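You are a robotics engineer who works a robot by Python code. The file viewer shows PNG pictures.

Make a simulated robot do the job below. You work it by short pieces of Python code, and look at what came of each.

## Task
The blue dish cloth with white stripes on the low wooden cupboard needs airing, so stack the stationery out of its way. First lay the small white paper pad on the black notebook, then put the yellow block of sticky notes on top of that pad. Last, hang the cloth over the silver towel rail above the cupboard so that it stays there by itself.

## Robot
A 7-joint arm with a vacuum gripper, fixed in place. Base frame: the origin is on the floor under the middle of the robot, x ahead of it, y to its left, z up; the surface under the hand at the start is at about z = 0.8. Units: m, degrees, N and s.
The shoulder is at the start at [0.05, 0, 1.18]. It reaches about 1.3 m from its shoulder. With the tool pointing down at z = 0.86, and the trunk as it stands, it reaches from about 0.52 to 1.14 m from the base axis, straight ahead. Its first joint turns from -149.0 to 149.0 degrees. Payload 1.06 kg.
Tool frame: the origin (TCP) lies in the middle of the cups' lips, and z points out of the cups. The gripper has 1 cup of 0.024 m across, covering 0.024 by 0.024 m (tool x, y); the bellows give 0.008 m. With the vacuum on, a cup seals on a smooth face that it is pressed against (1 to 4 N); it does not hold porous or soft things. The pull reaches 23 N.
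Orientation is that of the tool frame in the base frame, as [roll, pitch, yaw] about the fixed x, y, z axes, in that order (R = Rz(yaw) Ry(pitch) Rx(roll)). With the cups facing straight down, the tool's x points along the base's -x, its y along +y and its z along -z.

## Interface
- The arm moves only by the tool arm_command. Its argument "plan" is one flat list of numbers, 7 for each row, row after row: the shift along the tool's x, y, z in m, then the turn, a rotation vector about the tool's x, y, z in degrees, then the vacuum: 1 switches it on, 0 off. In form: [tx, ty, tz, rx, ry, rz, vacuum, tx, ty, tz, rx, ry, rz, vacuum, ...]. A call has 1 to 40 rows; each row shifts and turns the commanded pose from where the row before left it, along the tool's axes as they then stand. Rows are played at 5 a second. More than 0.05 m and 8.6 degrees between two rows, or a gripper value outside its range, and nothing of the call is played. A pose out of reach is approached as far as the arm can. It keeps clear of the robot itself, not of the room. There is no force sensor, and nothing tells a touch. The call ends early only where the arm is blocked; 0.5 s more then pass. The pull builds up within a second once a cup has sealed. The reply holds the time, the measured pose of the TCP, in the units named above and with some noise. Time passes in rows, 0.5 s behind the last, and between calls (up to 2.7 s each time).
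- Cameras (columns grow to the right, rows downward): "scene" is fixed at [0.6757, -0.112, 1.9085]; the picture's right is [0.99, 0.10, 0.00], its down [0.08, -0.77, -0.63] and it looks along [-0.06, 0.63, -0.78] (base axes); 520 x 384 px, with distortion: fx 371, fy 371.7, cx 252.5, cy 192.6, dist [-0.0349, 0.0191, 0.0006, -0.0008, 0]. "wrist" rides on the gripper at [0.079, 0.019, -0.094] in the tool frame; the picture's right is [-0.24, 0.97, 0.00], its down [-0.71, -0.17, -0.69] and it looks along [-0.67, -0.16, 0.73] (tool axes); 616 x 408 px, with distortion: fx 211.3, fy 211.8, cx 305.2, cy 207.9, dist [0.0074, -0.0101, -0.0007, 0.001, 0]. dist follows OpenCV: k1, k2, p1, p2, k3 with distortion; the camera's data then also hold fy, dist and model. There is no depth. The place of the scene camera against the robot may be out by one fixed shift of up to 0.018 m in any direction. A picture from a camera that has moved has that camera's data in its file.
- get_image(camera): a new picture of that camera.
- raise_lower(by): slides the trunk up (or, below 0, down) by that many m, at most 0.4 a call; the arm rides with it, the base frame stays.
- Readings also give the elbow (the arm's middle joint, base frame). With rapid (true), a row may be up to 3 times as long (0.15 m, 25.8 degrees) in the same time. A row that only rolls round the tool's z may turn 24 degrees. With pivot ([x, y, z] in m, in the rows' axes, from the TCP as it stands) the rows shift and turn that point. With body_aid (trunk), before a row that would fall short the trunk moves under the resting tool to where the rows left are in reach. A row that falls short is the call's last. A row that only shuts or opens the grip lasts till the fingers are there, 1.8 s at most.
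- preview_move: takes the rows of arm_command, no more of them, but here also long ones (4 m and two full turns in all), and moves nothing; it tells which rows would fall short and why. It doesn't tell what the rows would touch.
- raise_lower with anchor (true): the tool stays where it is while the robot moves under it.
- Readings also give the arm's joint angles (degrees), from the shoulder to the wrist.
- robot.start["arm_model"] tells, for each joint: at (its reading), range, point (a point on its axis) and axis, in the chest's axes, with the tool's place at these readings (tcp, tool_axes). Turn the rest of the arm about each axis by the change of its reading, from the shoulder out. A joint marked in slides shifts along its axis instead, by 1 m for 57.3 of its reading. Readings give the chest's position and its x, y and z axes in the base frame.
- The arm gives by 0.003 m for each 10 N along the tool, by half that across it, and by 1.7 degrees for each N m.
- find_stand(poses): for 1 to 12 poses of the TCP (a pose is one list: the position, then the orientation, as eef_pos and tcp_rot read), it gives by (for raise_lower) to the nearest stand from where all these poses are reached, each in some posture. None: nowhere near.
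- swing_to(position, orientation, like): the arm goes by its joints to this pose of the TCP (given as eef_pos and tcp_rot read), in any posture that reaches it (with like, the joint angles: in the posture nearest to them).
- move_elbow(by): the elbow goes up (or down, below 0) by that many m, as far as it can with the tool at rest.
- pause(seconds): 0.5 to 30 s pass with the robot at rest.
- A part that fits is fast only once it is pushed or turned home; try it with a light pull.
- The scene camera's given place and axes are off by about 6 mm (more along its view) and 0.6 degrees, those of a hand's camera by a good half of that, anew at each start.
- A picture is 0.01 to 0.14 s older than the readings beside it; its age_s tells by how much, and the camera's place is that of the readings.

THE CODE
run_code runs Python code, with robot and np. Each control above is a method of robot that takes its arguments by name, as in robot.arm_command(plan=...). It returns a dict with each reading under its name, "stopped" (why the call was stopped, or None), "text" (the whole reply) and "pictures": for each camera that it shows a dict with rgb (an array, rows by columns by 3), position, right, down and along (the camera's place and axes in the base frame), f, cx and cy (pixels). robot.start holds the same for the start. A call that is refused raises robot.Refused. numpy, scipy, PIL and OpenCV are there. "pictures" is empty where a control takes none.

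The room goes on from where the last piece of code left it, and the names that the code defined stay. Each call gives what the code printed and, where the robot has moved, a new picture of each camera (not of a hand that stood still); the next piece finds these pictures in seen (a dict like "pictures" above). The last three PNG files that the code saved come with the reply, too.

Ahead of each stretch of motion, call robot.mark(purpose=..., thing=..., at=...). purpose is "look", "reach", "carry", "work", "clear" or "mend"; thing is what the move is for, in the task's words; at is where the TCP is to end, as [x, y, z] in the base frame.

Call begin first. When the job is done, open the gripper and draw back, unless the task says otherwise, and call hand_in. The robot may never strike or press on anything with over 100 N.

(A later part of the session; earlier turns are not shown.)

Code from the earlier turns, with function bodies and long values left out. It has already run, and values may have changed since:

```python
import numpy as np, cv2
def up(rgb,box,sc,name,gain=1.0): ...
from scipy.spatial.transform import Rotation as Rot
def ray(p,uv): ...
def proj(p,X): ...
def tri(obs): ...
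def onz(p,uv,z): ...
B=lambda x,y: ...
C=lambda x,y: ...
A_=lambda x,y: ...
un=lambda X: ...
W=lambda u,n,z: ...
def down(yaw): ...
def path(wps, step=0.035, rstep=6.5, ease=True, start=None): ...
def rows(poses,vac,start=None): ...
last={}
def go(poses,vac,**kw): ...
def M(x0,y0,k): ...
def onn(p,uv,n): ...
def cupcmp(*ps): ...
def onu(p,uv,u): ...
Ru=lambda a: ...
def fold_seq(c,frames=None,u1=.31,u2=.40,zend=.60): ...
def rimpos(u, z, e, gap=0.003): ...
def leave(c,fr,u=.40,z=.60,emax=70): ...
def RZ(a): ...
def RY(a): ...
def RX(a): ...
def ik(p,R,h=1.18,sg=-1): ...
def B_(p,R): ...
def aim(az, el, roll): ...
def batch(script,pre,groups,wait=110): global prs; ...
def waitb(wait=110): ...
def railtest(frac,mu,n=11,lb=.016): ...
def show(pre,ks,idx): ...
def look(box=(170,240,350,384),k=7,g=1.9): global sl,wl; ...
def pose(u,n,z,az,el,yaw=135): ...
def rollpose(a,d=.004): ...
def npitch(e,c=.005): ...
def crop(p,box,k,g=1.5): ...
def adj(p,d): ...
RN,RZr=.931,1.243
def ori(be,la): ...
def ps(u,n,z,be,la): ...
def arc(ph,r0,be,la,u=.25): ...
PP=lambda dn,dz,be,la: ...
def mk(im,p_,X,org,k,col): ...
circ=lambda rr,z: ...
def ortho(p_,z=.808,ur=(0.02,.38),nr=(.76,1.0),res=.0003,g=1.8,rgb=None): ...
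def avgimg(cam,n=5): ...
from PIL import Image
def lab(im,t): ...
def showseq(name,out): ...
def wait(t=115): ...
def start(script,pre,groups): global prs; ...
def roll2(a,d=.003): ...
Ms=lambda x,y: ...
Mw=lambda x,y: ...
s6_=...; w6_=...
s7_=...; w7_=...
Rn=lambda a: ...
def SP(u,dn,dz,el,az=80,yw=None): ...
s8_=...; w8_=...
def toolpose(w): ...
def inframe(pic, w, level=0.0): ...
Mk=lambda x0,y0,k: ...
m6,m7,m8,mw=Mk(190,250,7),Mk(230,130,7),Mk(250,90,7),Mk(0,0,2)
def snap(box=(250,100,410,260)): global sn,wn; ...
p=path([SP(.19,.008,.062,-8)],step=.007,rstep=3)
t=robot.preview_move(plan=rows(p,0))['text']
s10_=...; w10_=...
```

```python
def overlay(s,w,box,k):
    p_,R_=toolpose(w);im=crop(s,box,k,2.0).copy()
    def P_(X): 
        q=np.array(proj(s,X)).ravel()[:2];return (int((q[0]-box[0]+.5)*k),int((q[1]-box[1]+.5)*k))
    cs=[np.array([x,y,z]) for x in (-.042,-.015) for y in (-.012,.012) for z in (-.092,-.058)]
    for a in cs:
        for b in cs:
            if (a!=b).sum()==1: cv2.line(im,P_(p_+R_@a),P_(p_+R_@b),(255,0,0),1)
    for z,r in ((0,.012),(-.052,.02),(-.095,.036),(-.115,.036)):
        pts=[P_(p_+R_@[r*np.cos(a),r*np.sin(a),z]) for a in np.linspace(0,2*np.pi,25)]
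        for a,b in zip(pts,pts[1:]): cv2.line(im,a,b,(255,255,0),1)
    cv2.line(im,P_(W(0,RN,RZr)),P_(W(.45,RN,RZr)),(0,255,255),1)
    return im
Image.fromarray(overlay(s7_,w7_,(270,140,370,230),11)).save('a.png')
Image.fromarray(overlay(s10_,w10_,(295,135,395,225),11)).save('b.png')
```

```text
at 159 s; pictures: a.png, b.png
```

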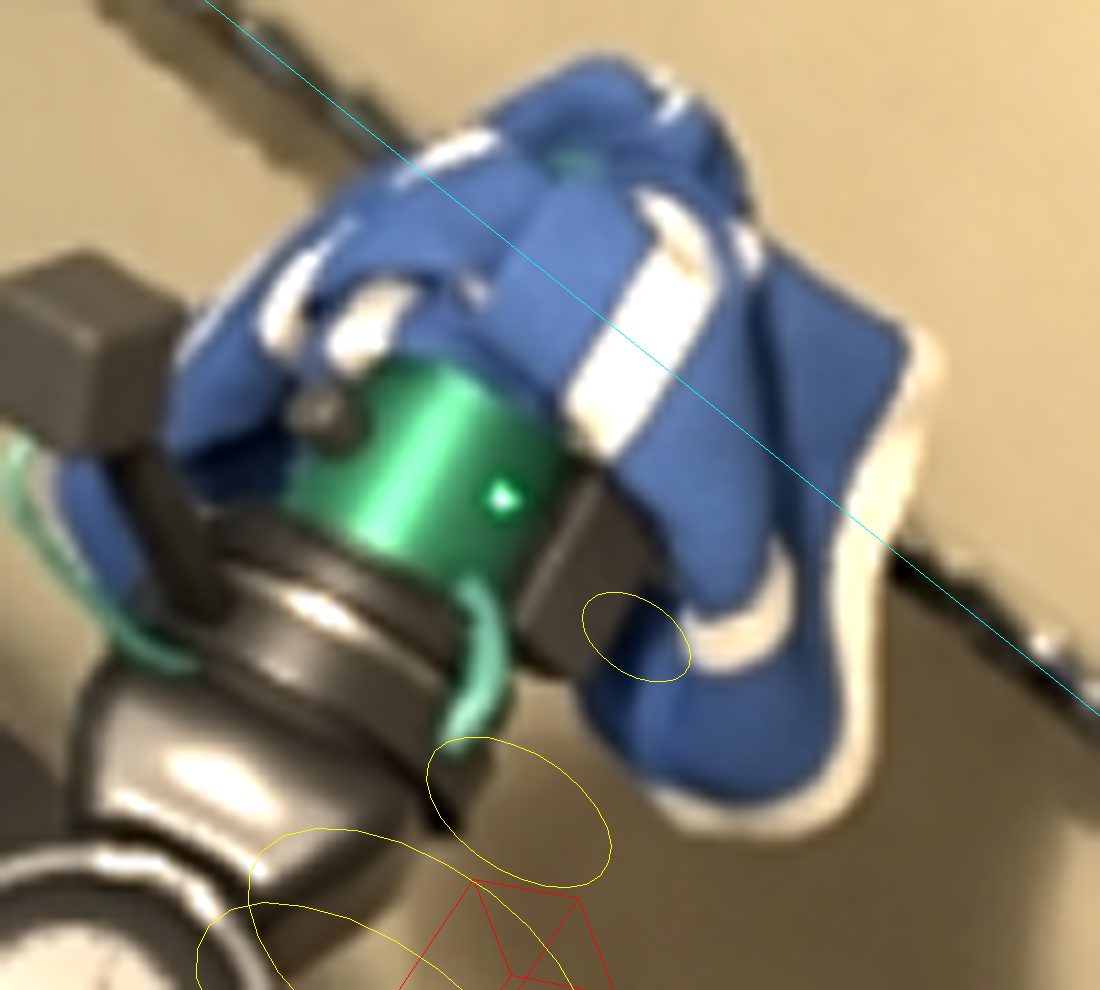

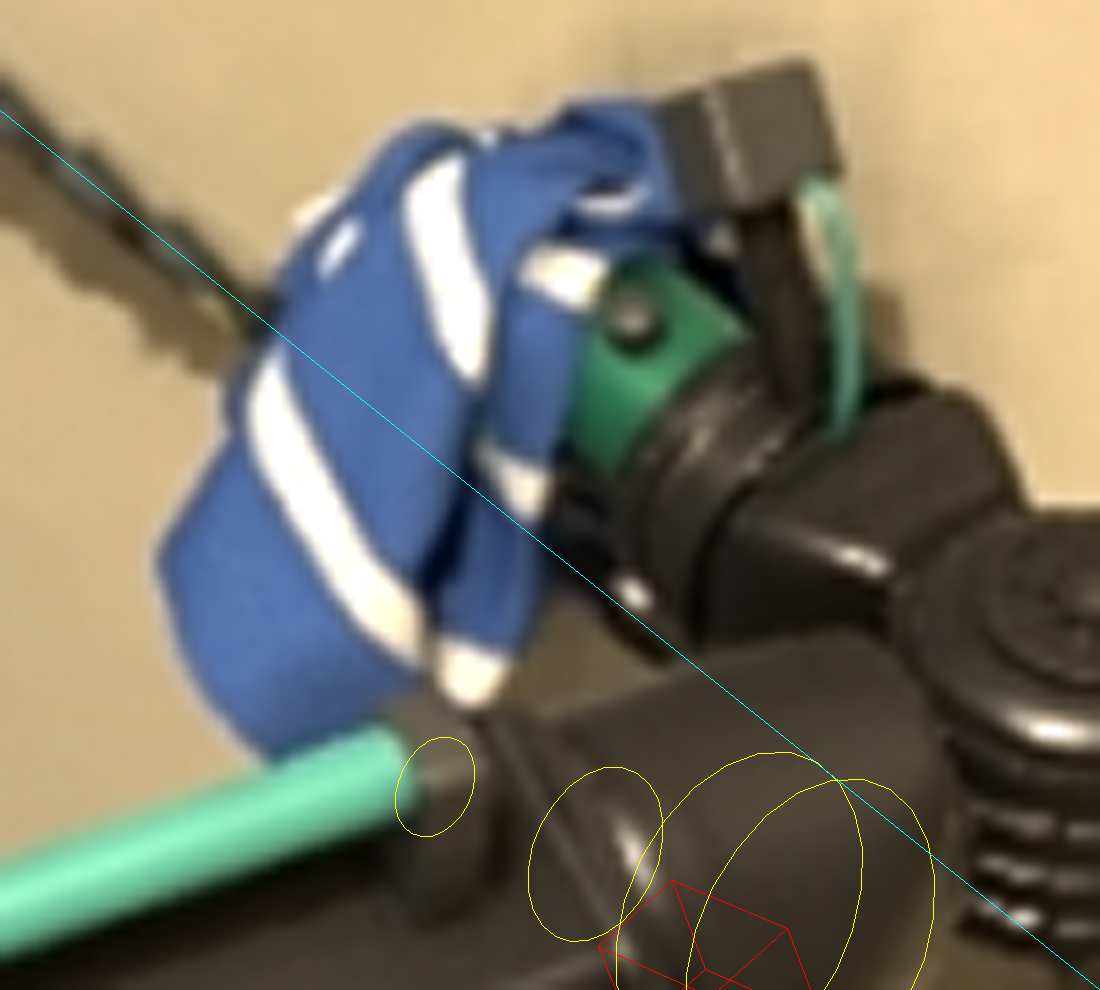

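```python
Rt=Rot.from_euler('xyz',last['r']['tcp_rot'],degrees=True).as_matrix();pt=np.array(last['r']['eef_pos'])
C0=np.array([w10_['right'],w10_['down'],w10_['along']]).T;Rrel=Rt.T@C0;prel=Rt.T@(np.array(w10_['position'])-pt);print(prel.round(4))
def toolpose(w):
    R_=np.array([w['right'],w['down'],w['along']]).T@Rrel.T;return np.array(w['position'])-R_@prel,R_
Image.fromarray(overlay(s7_,w7_,(270,140,370,230),11)).save('a.png')
Image.fromarray(overlay(s10_,w10_,(295,135,395,225),11)).save('b.png')
```

```text
[ 0.0869  0.0224 -0.0978]
at 159 s; pictures: a.png, b.png
```

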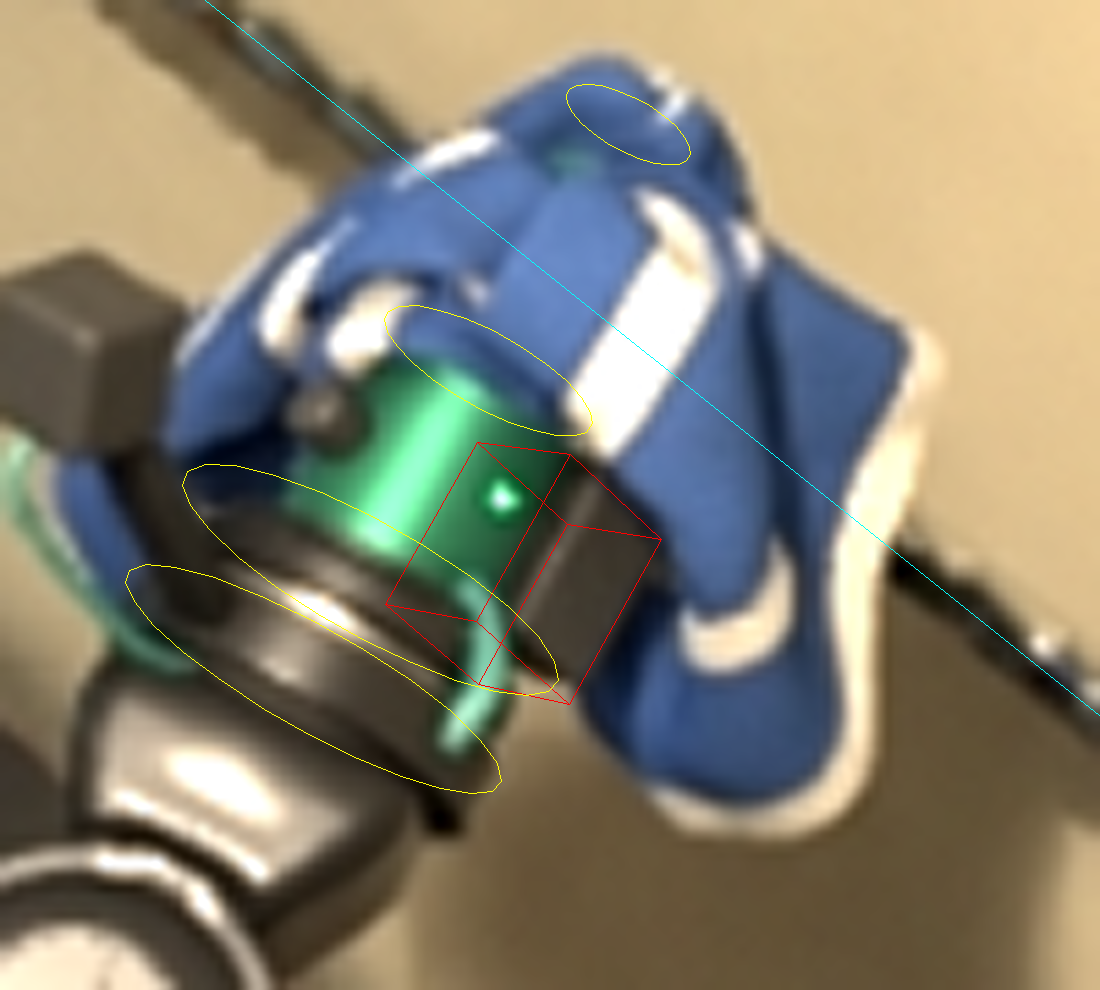

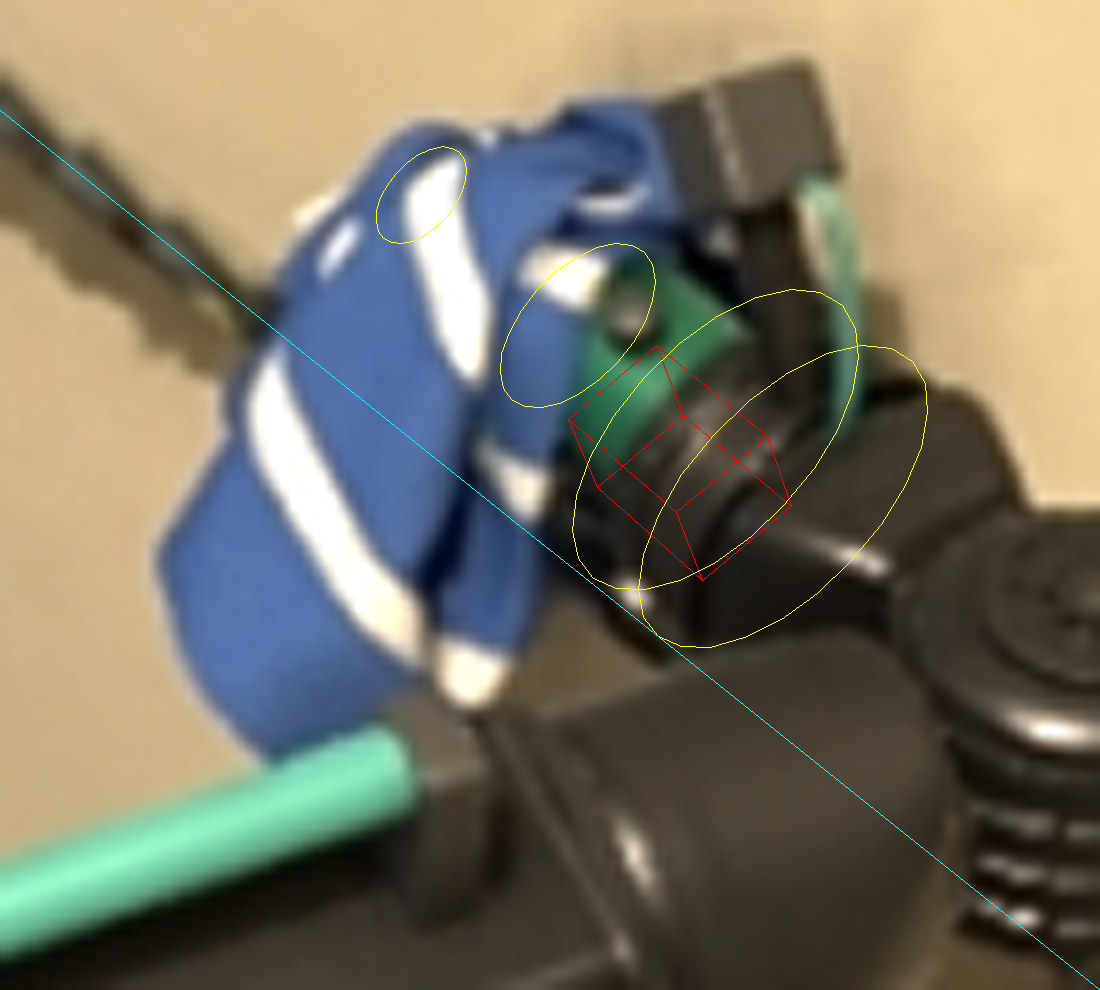

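```python
p=path([SP(.193,.011,.039,-19,83)],step=.005,rstep=2)
t=robot.preview_move(plan=rows(p,0))['text'];print(len(p),ik(*p[-1]),t[:300])
if 'every row' in t:
    r=go(p,0);print(np.round(np.array(un(np.array(r['eef_pos'])))-[0,RN,RZr],4));snap((250,125,410,285));w11_,s11_=wn,sn
```

```text
8 [ -24.01   99.86    0.96   73.05 -105.92   69.81] every row is in reach
t 161.2 stopped None pos [0.802, 0.5284, 1.282] err [-0.0006 -0.0012  0.    ] rot err 0.41 q [-24.0, 99.8, 13.6, 13.8, 73.1, -106.1, 69.4]
[0.1935 0.0097 0.039 ]
at 161 s; pictures: scene, wrist, b.png, c.png
```

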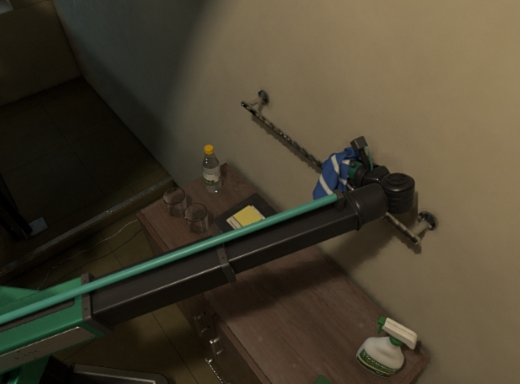

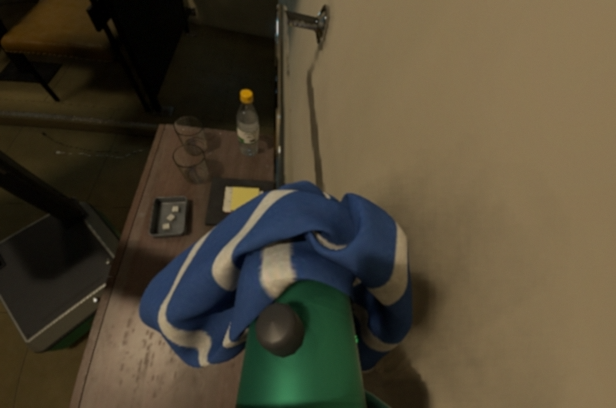

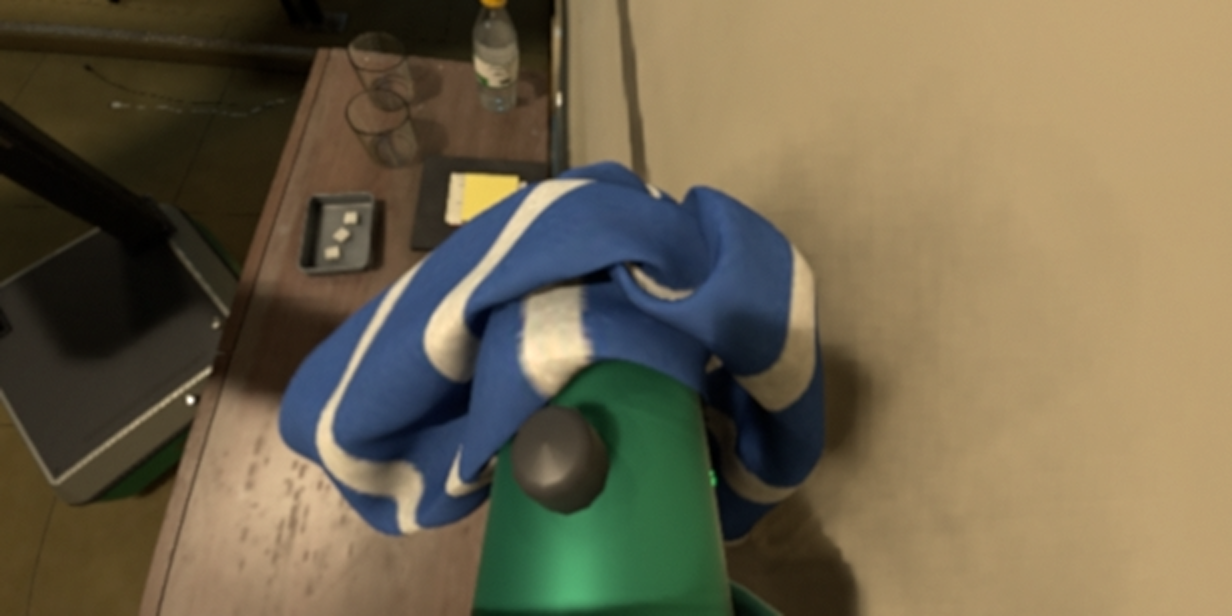

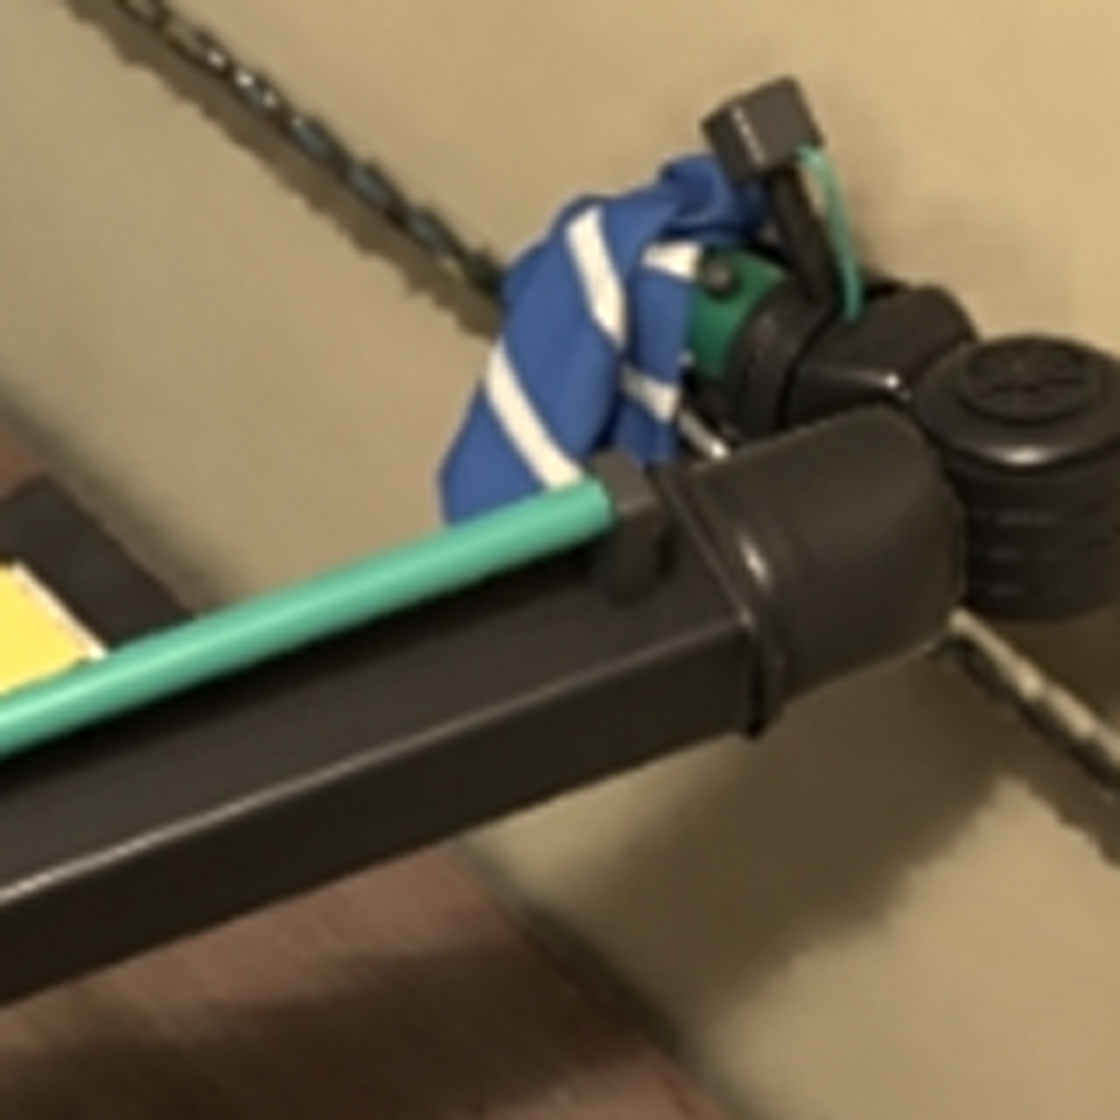

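```python
p=path([SP(.194,.011,.029,-27,83),SP(.196,.011,.0235,-42,83)],step=.004,rstep=1.8)
t=robot.preview_move(plan=rows(p,0))['text'];print(len(p),ik(*p[-1]),t[:300])
if 'every row' in t:
    r=go(p,0);print(np.round(np.array(un(np.array(r['eef_pos'])))-[0,RN,RZr],4));snap((250,125,410,285));w12_,s12_=wn,sn
```

```text
15 [ -26.06  102.95    0.96   49.96 -105.65   64.33] every row is in reach
t 164.7 stopped None pos [0.8029, 0.5266, 1.266] err [-0.0018 -0.0009 -0.0005] rot err 0.25 q [-26.1, 102.9, 13.5, 13.7, 50.1, -105.8, 64.1]
[0.1954 0.0091 0.023 ]
at 165 s; pictures: scene, wrist, b.png, c.png
```

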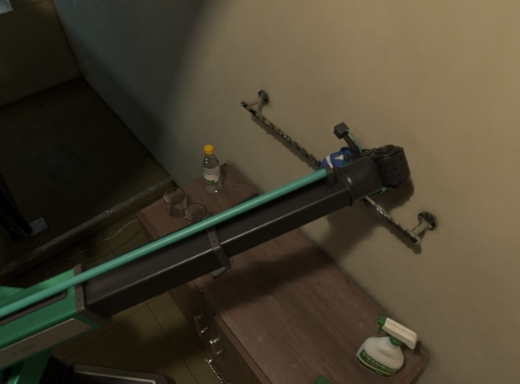

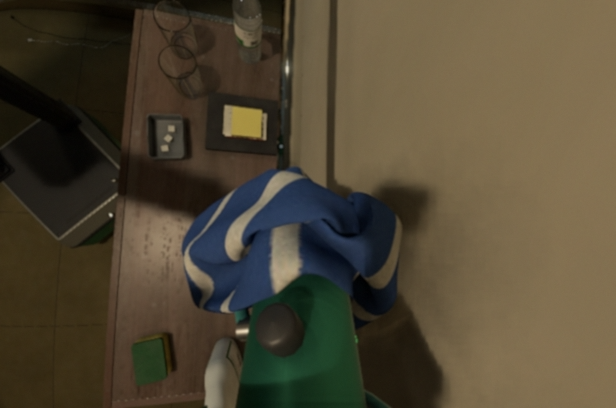

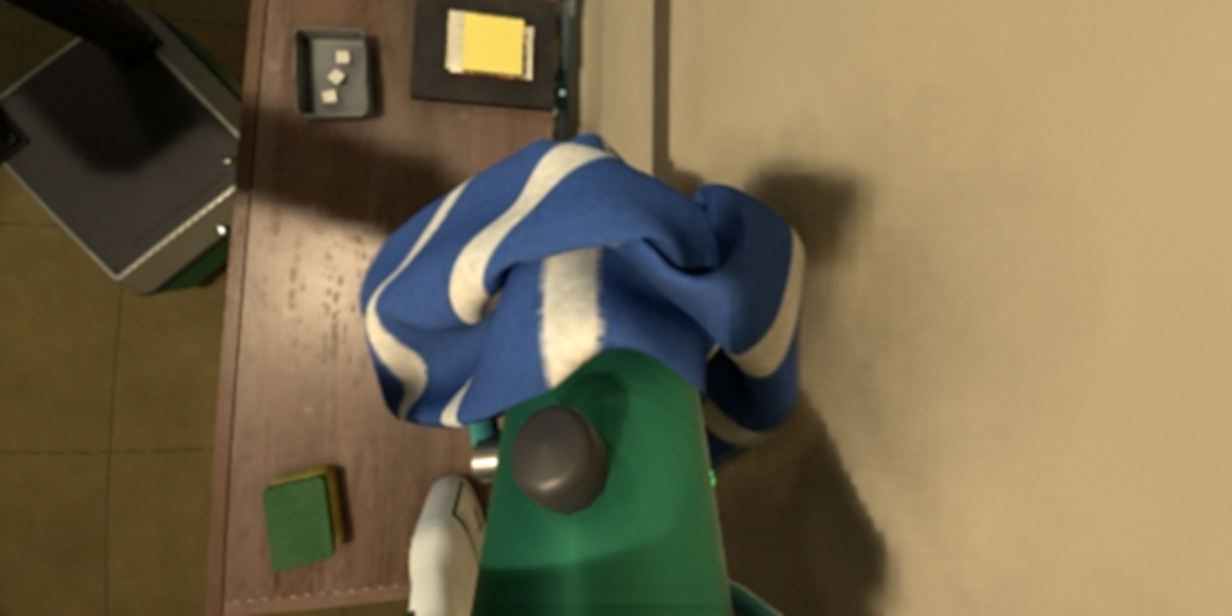

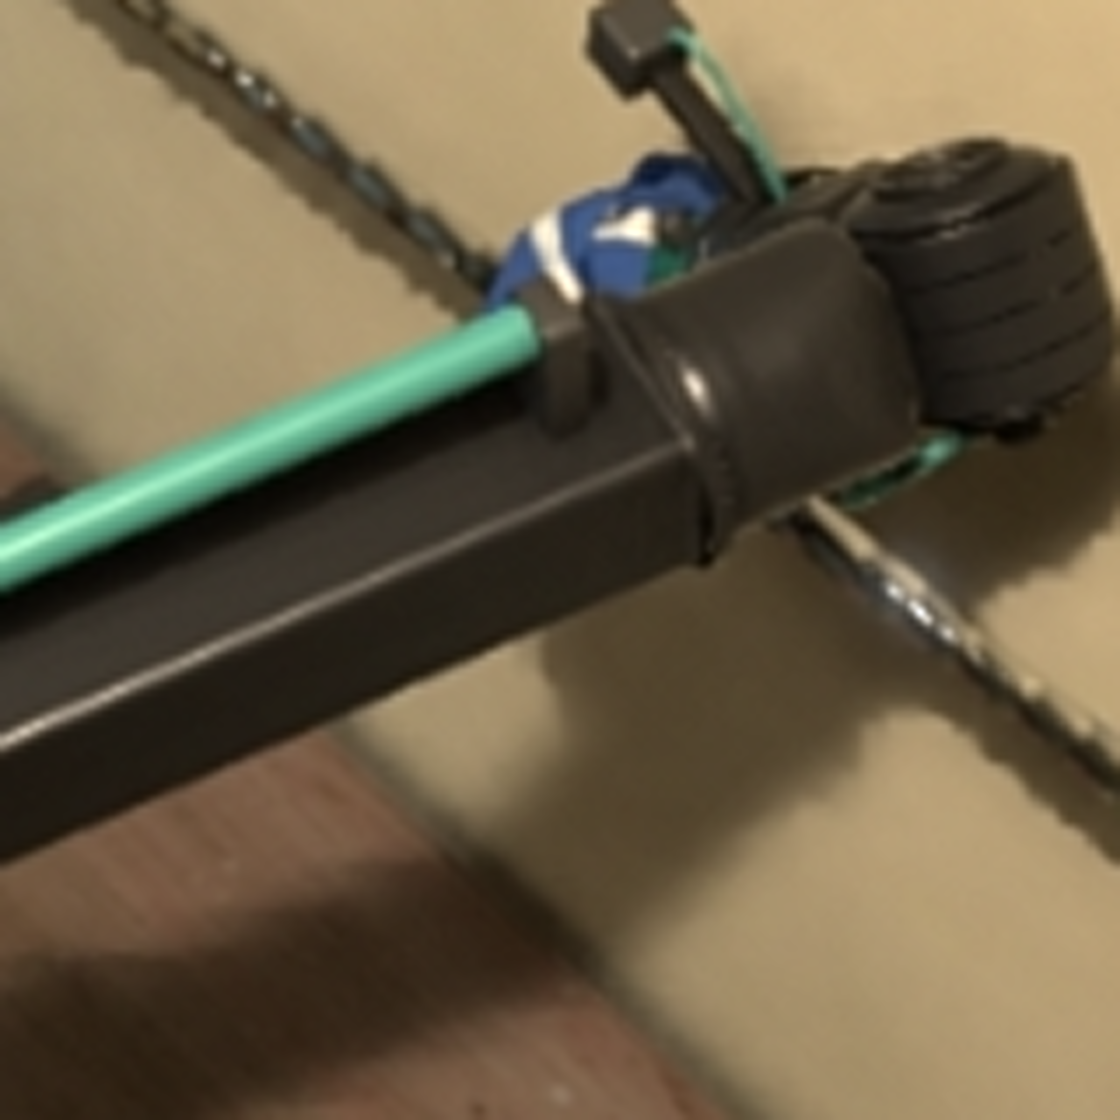

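```python
p=path([SP(.197,.001,.0245,-46,84),SP(.20,.0,.0225,-62,84)],step=.0025,rstep=1.8)
t=robot.preview_move(plan=rows(p,0))['text'];print(len(p),ik(*p[-1]),t[:300])
if 'every row' in t:
    r=go(p,0);print(np.round(np.array(un(np.array(r['eef_pos'])))-[0,RN,RZr],4));snap((250,125,410,285));w13_,s13_=wn,sn
```

```text
15 [ -28.78  105.62    0.95   29.69 -105.39   60.39] every row is in reach
t 168.7 stopped None pos [0.7978, 0.5156, 1.2633] err [-0.0019 -0.0013 -0.0022] rot err 0.14 q [-28.8, 105.6, 13.2, 13.4, 29.8, -105.3, 60.4]
[ 0.1995 -0.0023  0.0203]
at 169 s; pictures: scene, wrist, b.png, c.png
```

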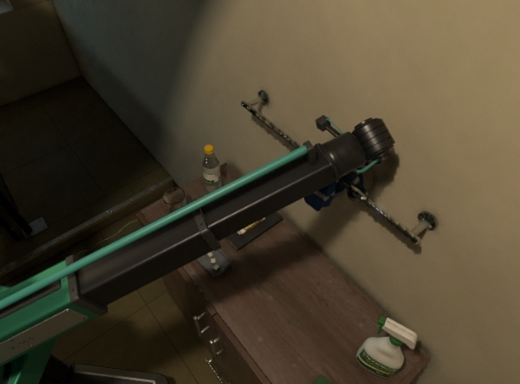

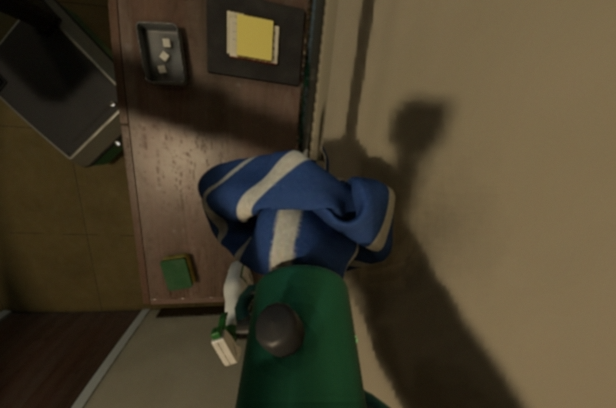

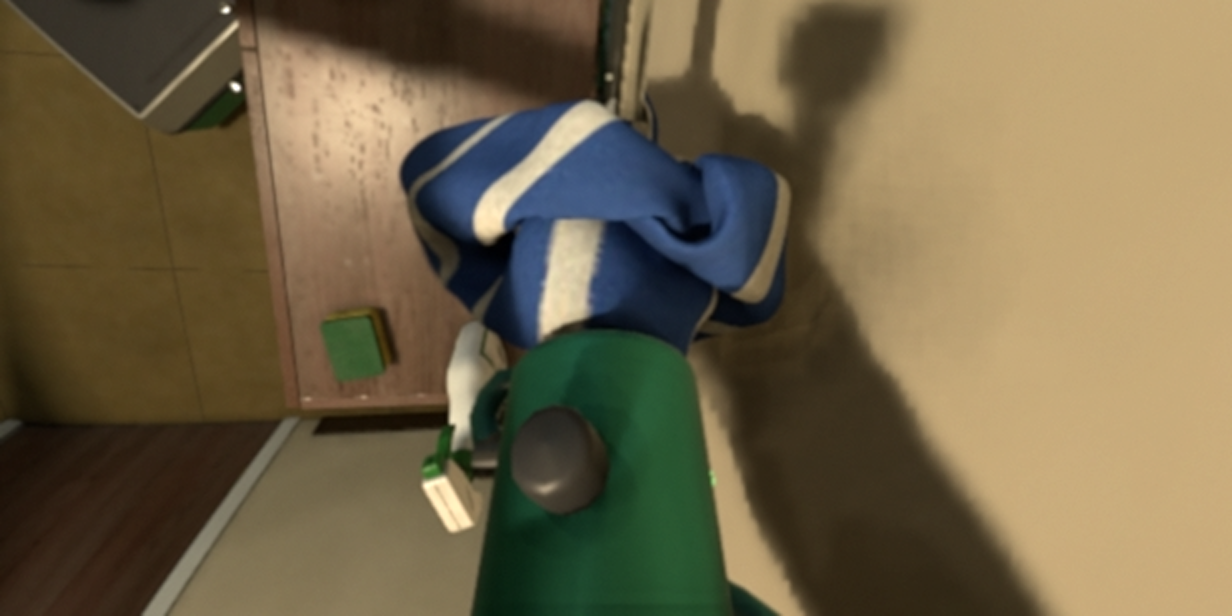

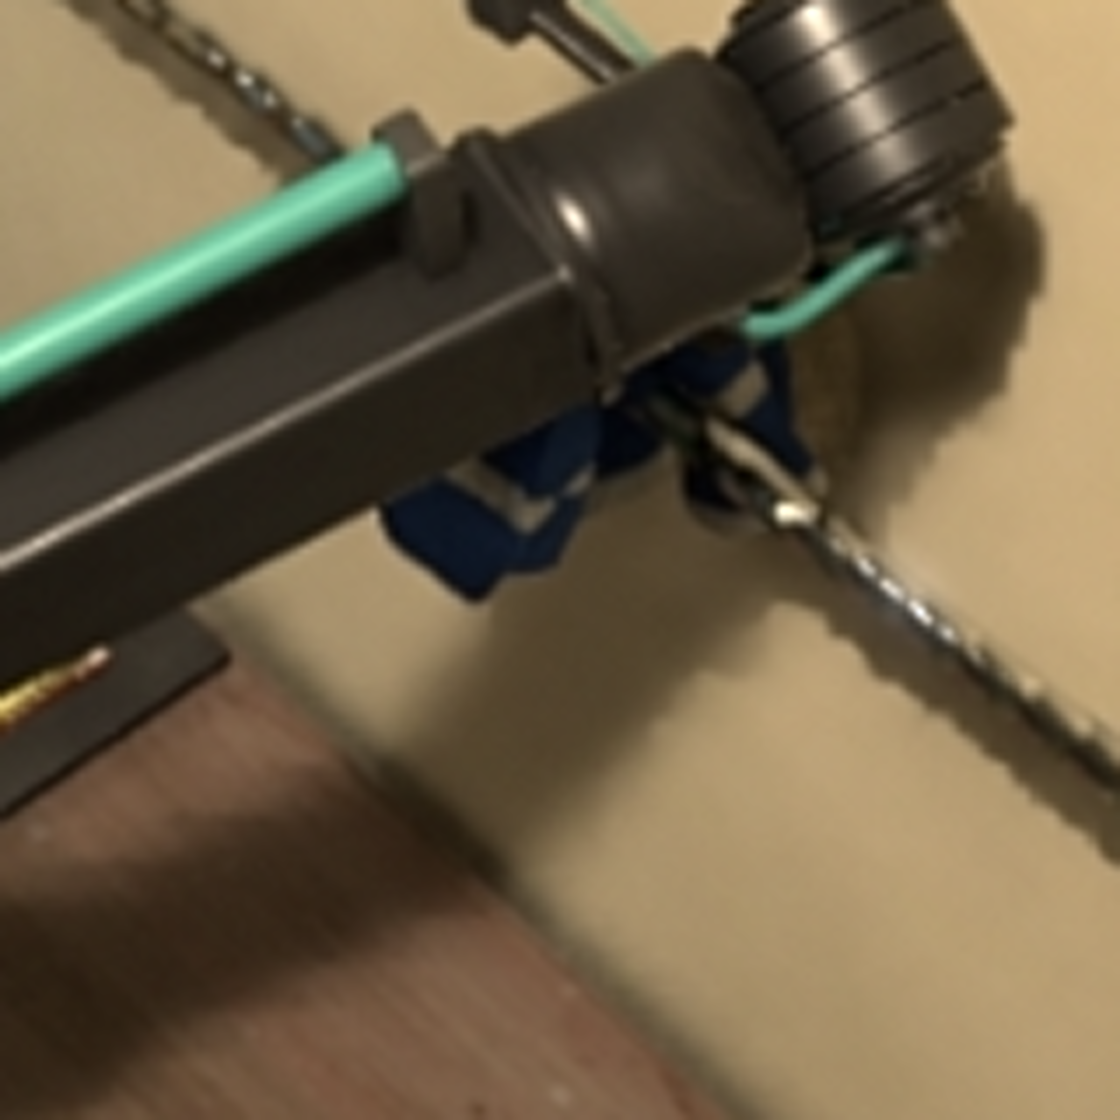

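```python
robot.mark(purpose="clear",thing="blue dish cloth",at=[float(x) for x in W(.222,RN,RZr+.03)])
p=path([SP(.206,.001,.0235,-72,84),SP(.222,.001,.03,-80,84)],step=.0028,rstep=2)
t=robot.preview_move(plan=rows(p,0))['text'];print(len(p),ik(*p[-1]),t[:300])
if 'every row' in t:
    r=go(p,0);print(np.round(np.array(un(np.array(r['eef_pos'])))-[0,RN,RZr],4));snap((250,125,410,285));w14_,s14_=wn,sn
```

```text
14 [ -30.91  107.33    0.95   11.45 -103.6    56.51] every row is in reach
t 172.4 stopped None pos [0.8135, 0.5008, 1.2729] err [-0.0025 -0.0012 -0.0001] rot err 0.26 q [-30.9, 107.3, 13.2, 13.4, 11.5, -103.7, 56.6]
[ 0.2211 -0.0016  0.0299]
at 173 s; pictures: scene, wrist, b.png, c.png
```

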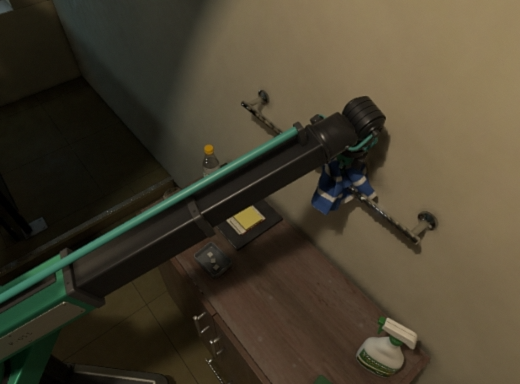

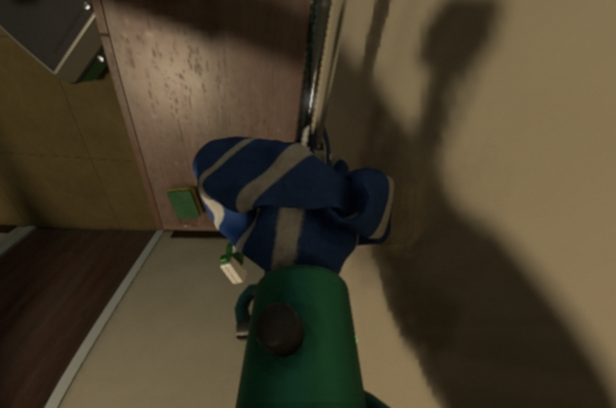

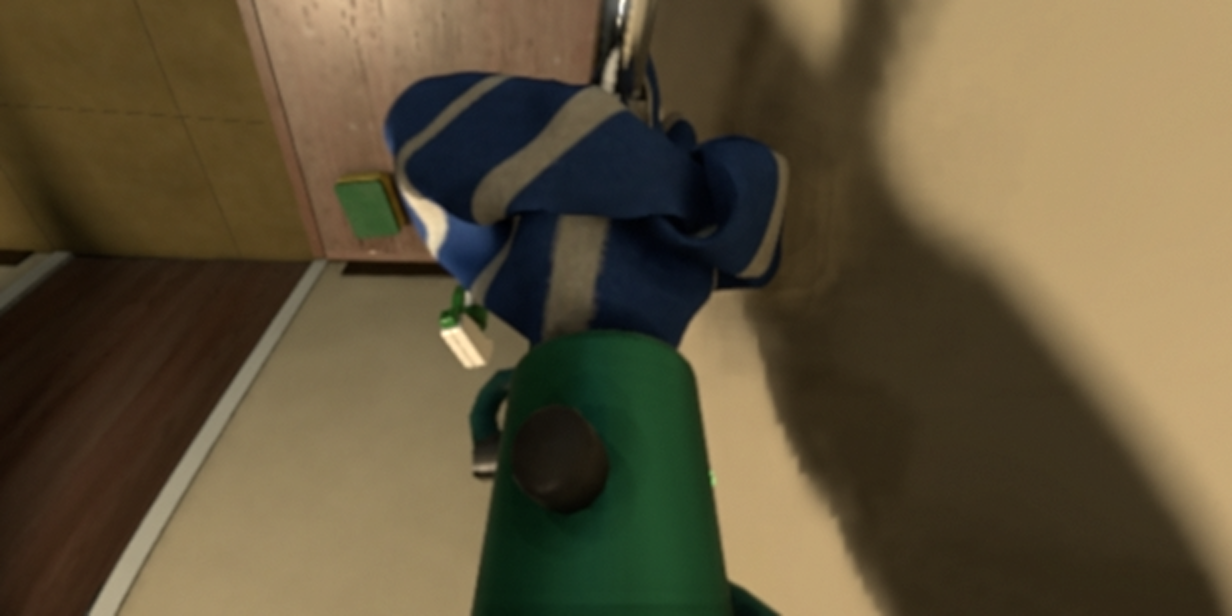

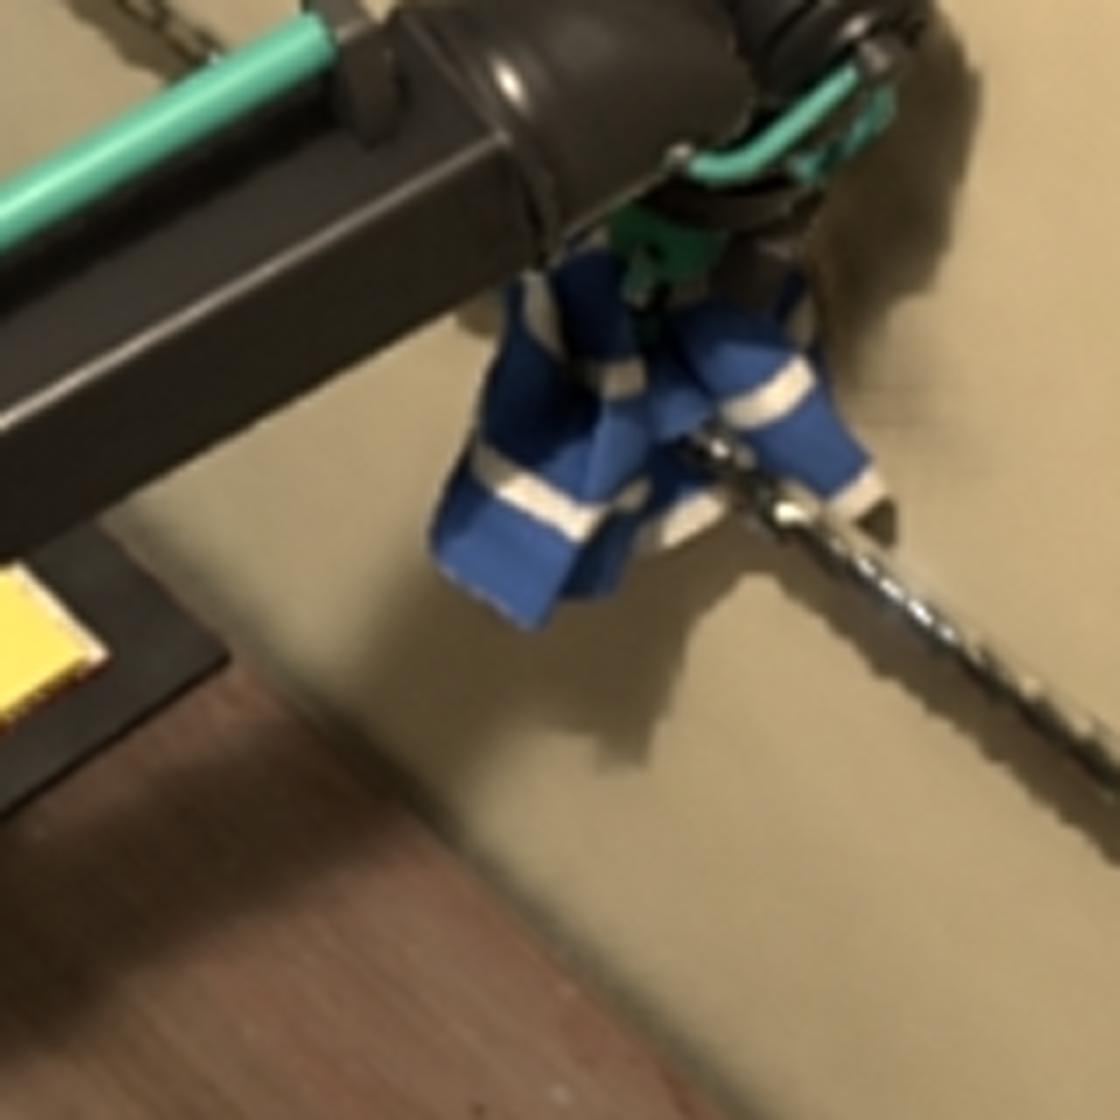

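```python
robot.mark(purpose="clear",thing="blue dish cloth",at=[float(x) for x in W(.25,RN,RZr+.029)])
p=path([SP(.25,.002,.029,-87,84)],step=.0025,rstep=2)
t=robot.preview_move(plan=rows(p,0))['text'];print(len(p),ik(*p[-1]),t[:300])
if 'every row' in t:
    r=go(p,0);print(np.round(np.array(un(np.array(r['eef_pos'])))-[0,RN,RZr],4));snap((280,125,410,255));w15_,s15_=wn,sn
```

```text
14 [ -30.64  107.39    0.95    4.48 -102.27   53.95] every row is in reach
t 175.9 stopped None pos [0.8338, 0.4831, 1.2698] err [-0.0027  0.0001 -0.0022] rot err 0.3 q [-30.6, 107.3, 13.3, 13.5, 4.7, -102.1, 54.0]
[2.48e-01 2.00e-04 2.68e-02]
at 176 s; pictures: scene, wrist, b.png, c.png
```

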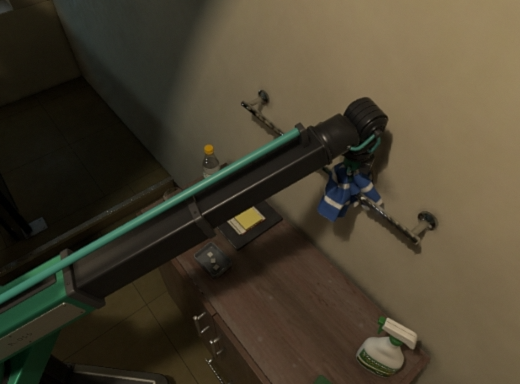

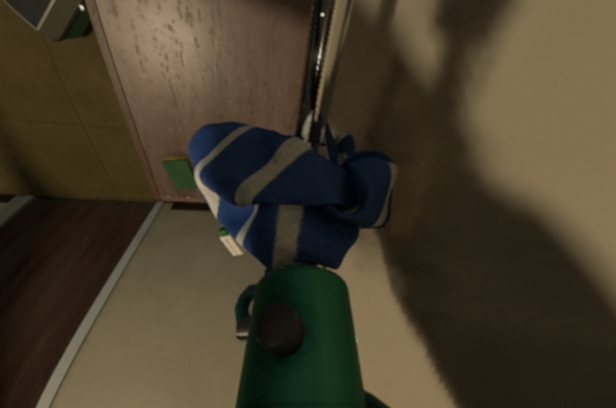

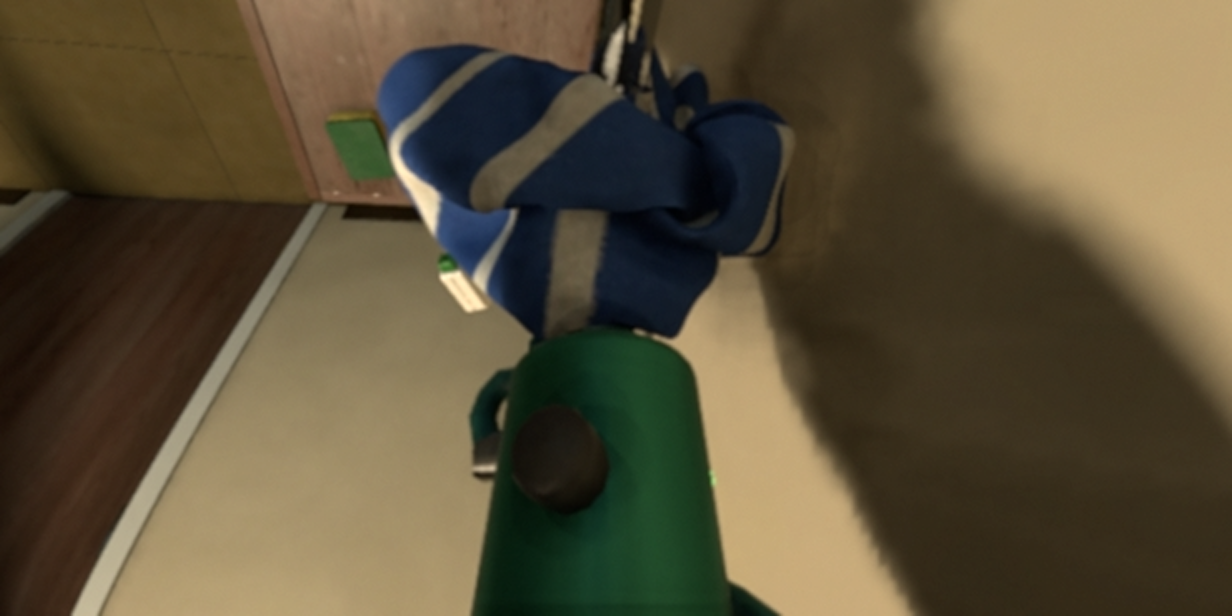

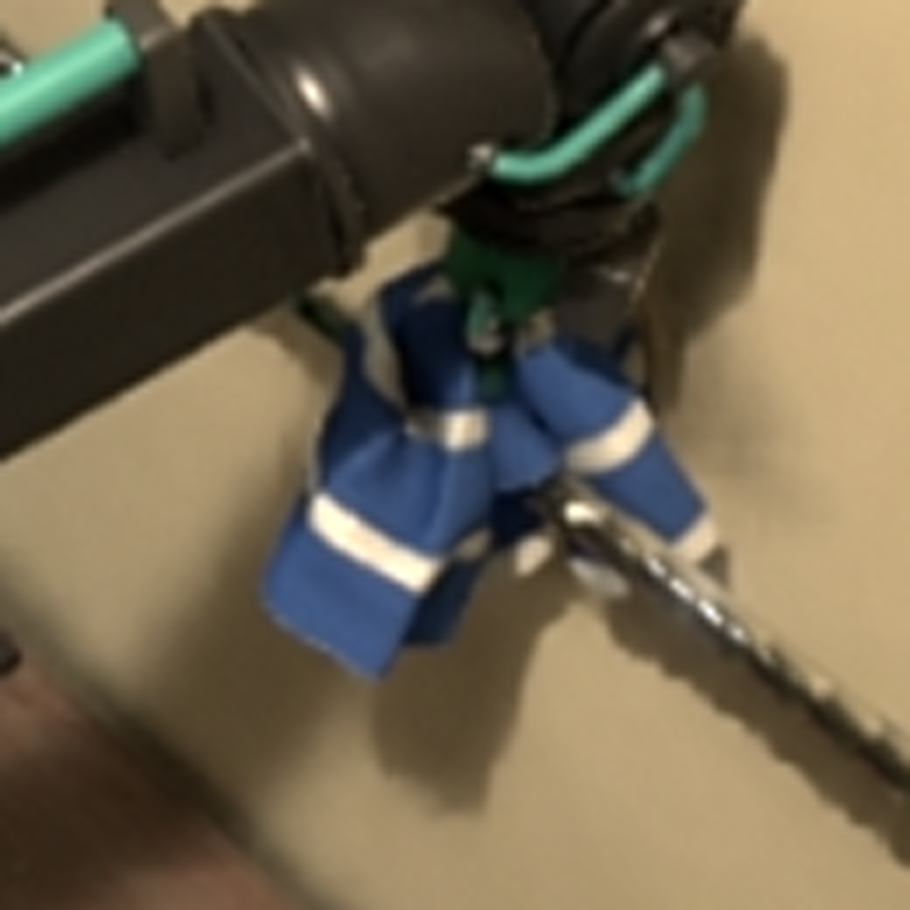

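```python
def sravg(cam,n=24):
    q=avgimg(cam,n);return q
s16_=sravg('scene');w16_=avgimg('wrist',8)
def overlay2(s,w,box,k,g=2.6):
    p_,R_=toolpose(w);im0=(np.clip(crop(s,box,k,1.0)/255*g,0,1)**.7*255).astype(np.uint8);im=im0.copy()
    def P_(X): 
        q=np.array(proj(s,X)).ravel()[:2];return (int((q[0]-box[0]+.5)*k),int((q[1]-box[1]+.5)*k))
    for z,r in ((0,.012),(-.015,.009),(-.052,.02)):
        pts=[P_(p_+R_@[r*np.cos(a),r*np.sin(a),z]) for a in np.linspace(0,2*np.pi,25)]
        for a,b in zip(pts,pts[1:]): cv2.line(im,a,b,(255,255,0),1)
    cv2.line(im,P_(W(0,RN,RZr)),P_(W(.45,RN,RZr)),(0,255,255),1)
    return im0,im
a,b=overlay2(s16_,w16_,(312,155,392,228),11)
Image.fromarray(np.hstack([a,b])).save('a.png')
a,b=overlay2(w16_,w16_,(175,95,415,285),4,3.0)
Image.fromarray(np.hstack([a,b])).save('b.png')
```

```text
at 176 s; pictures: a.png, b.png
```

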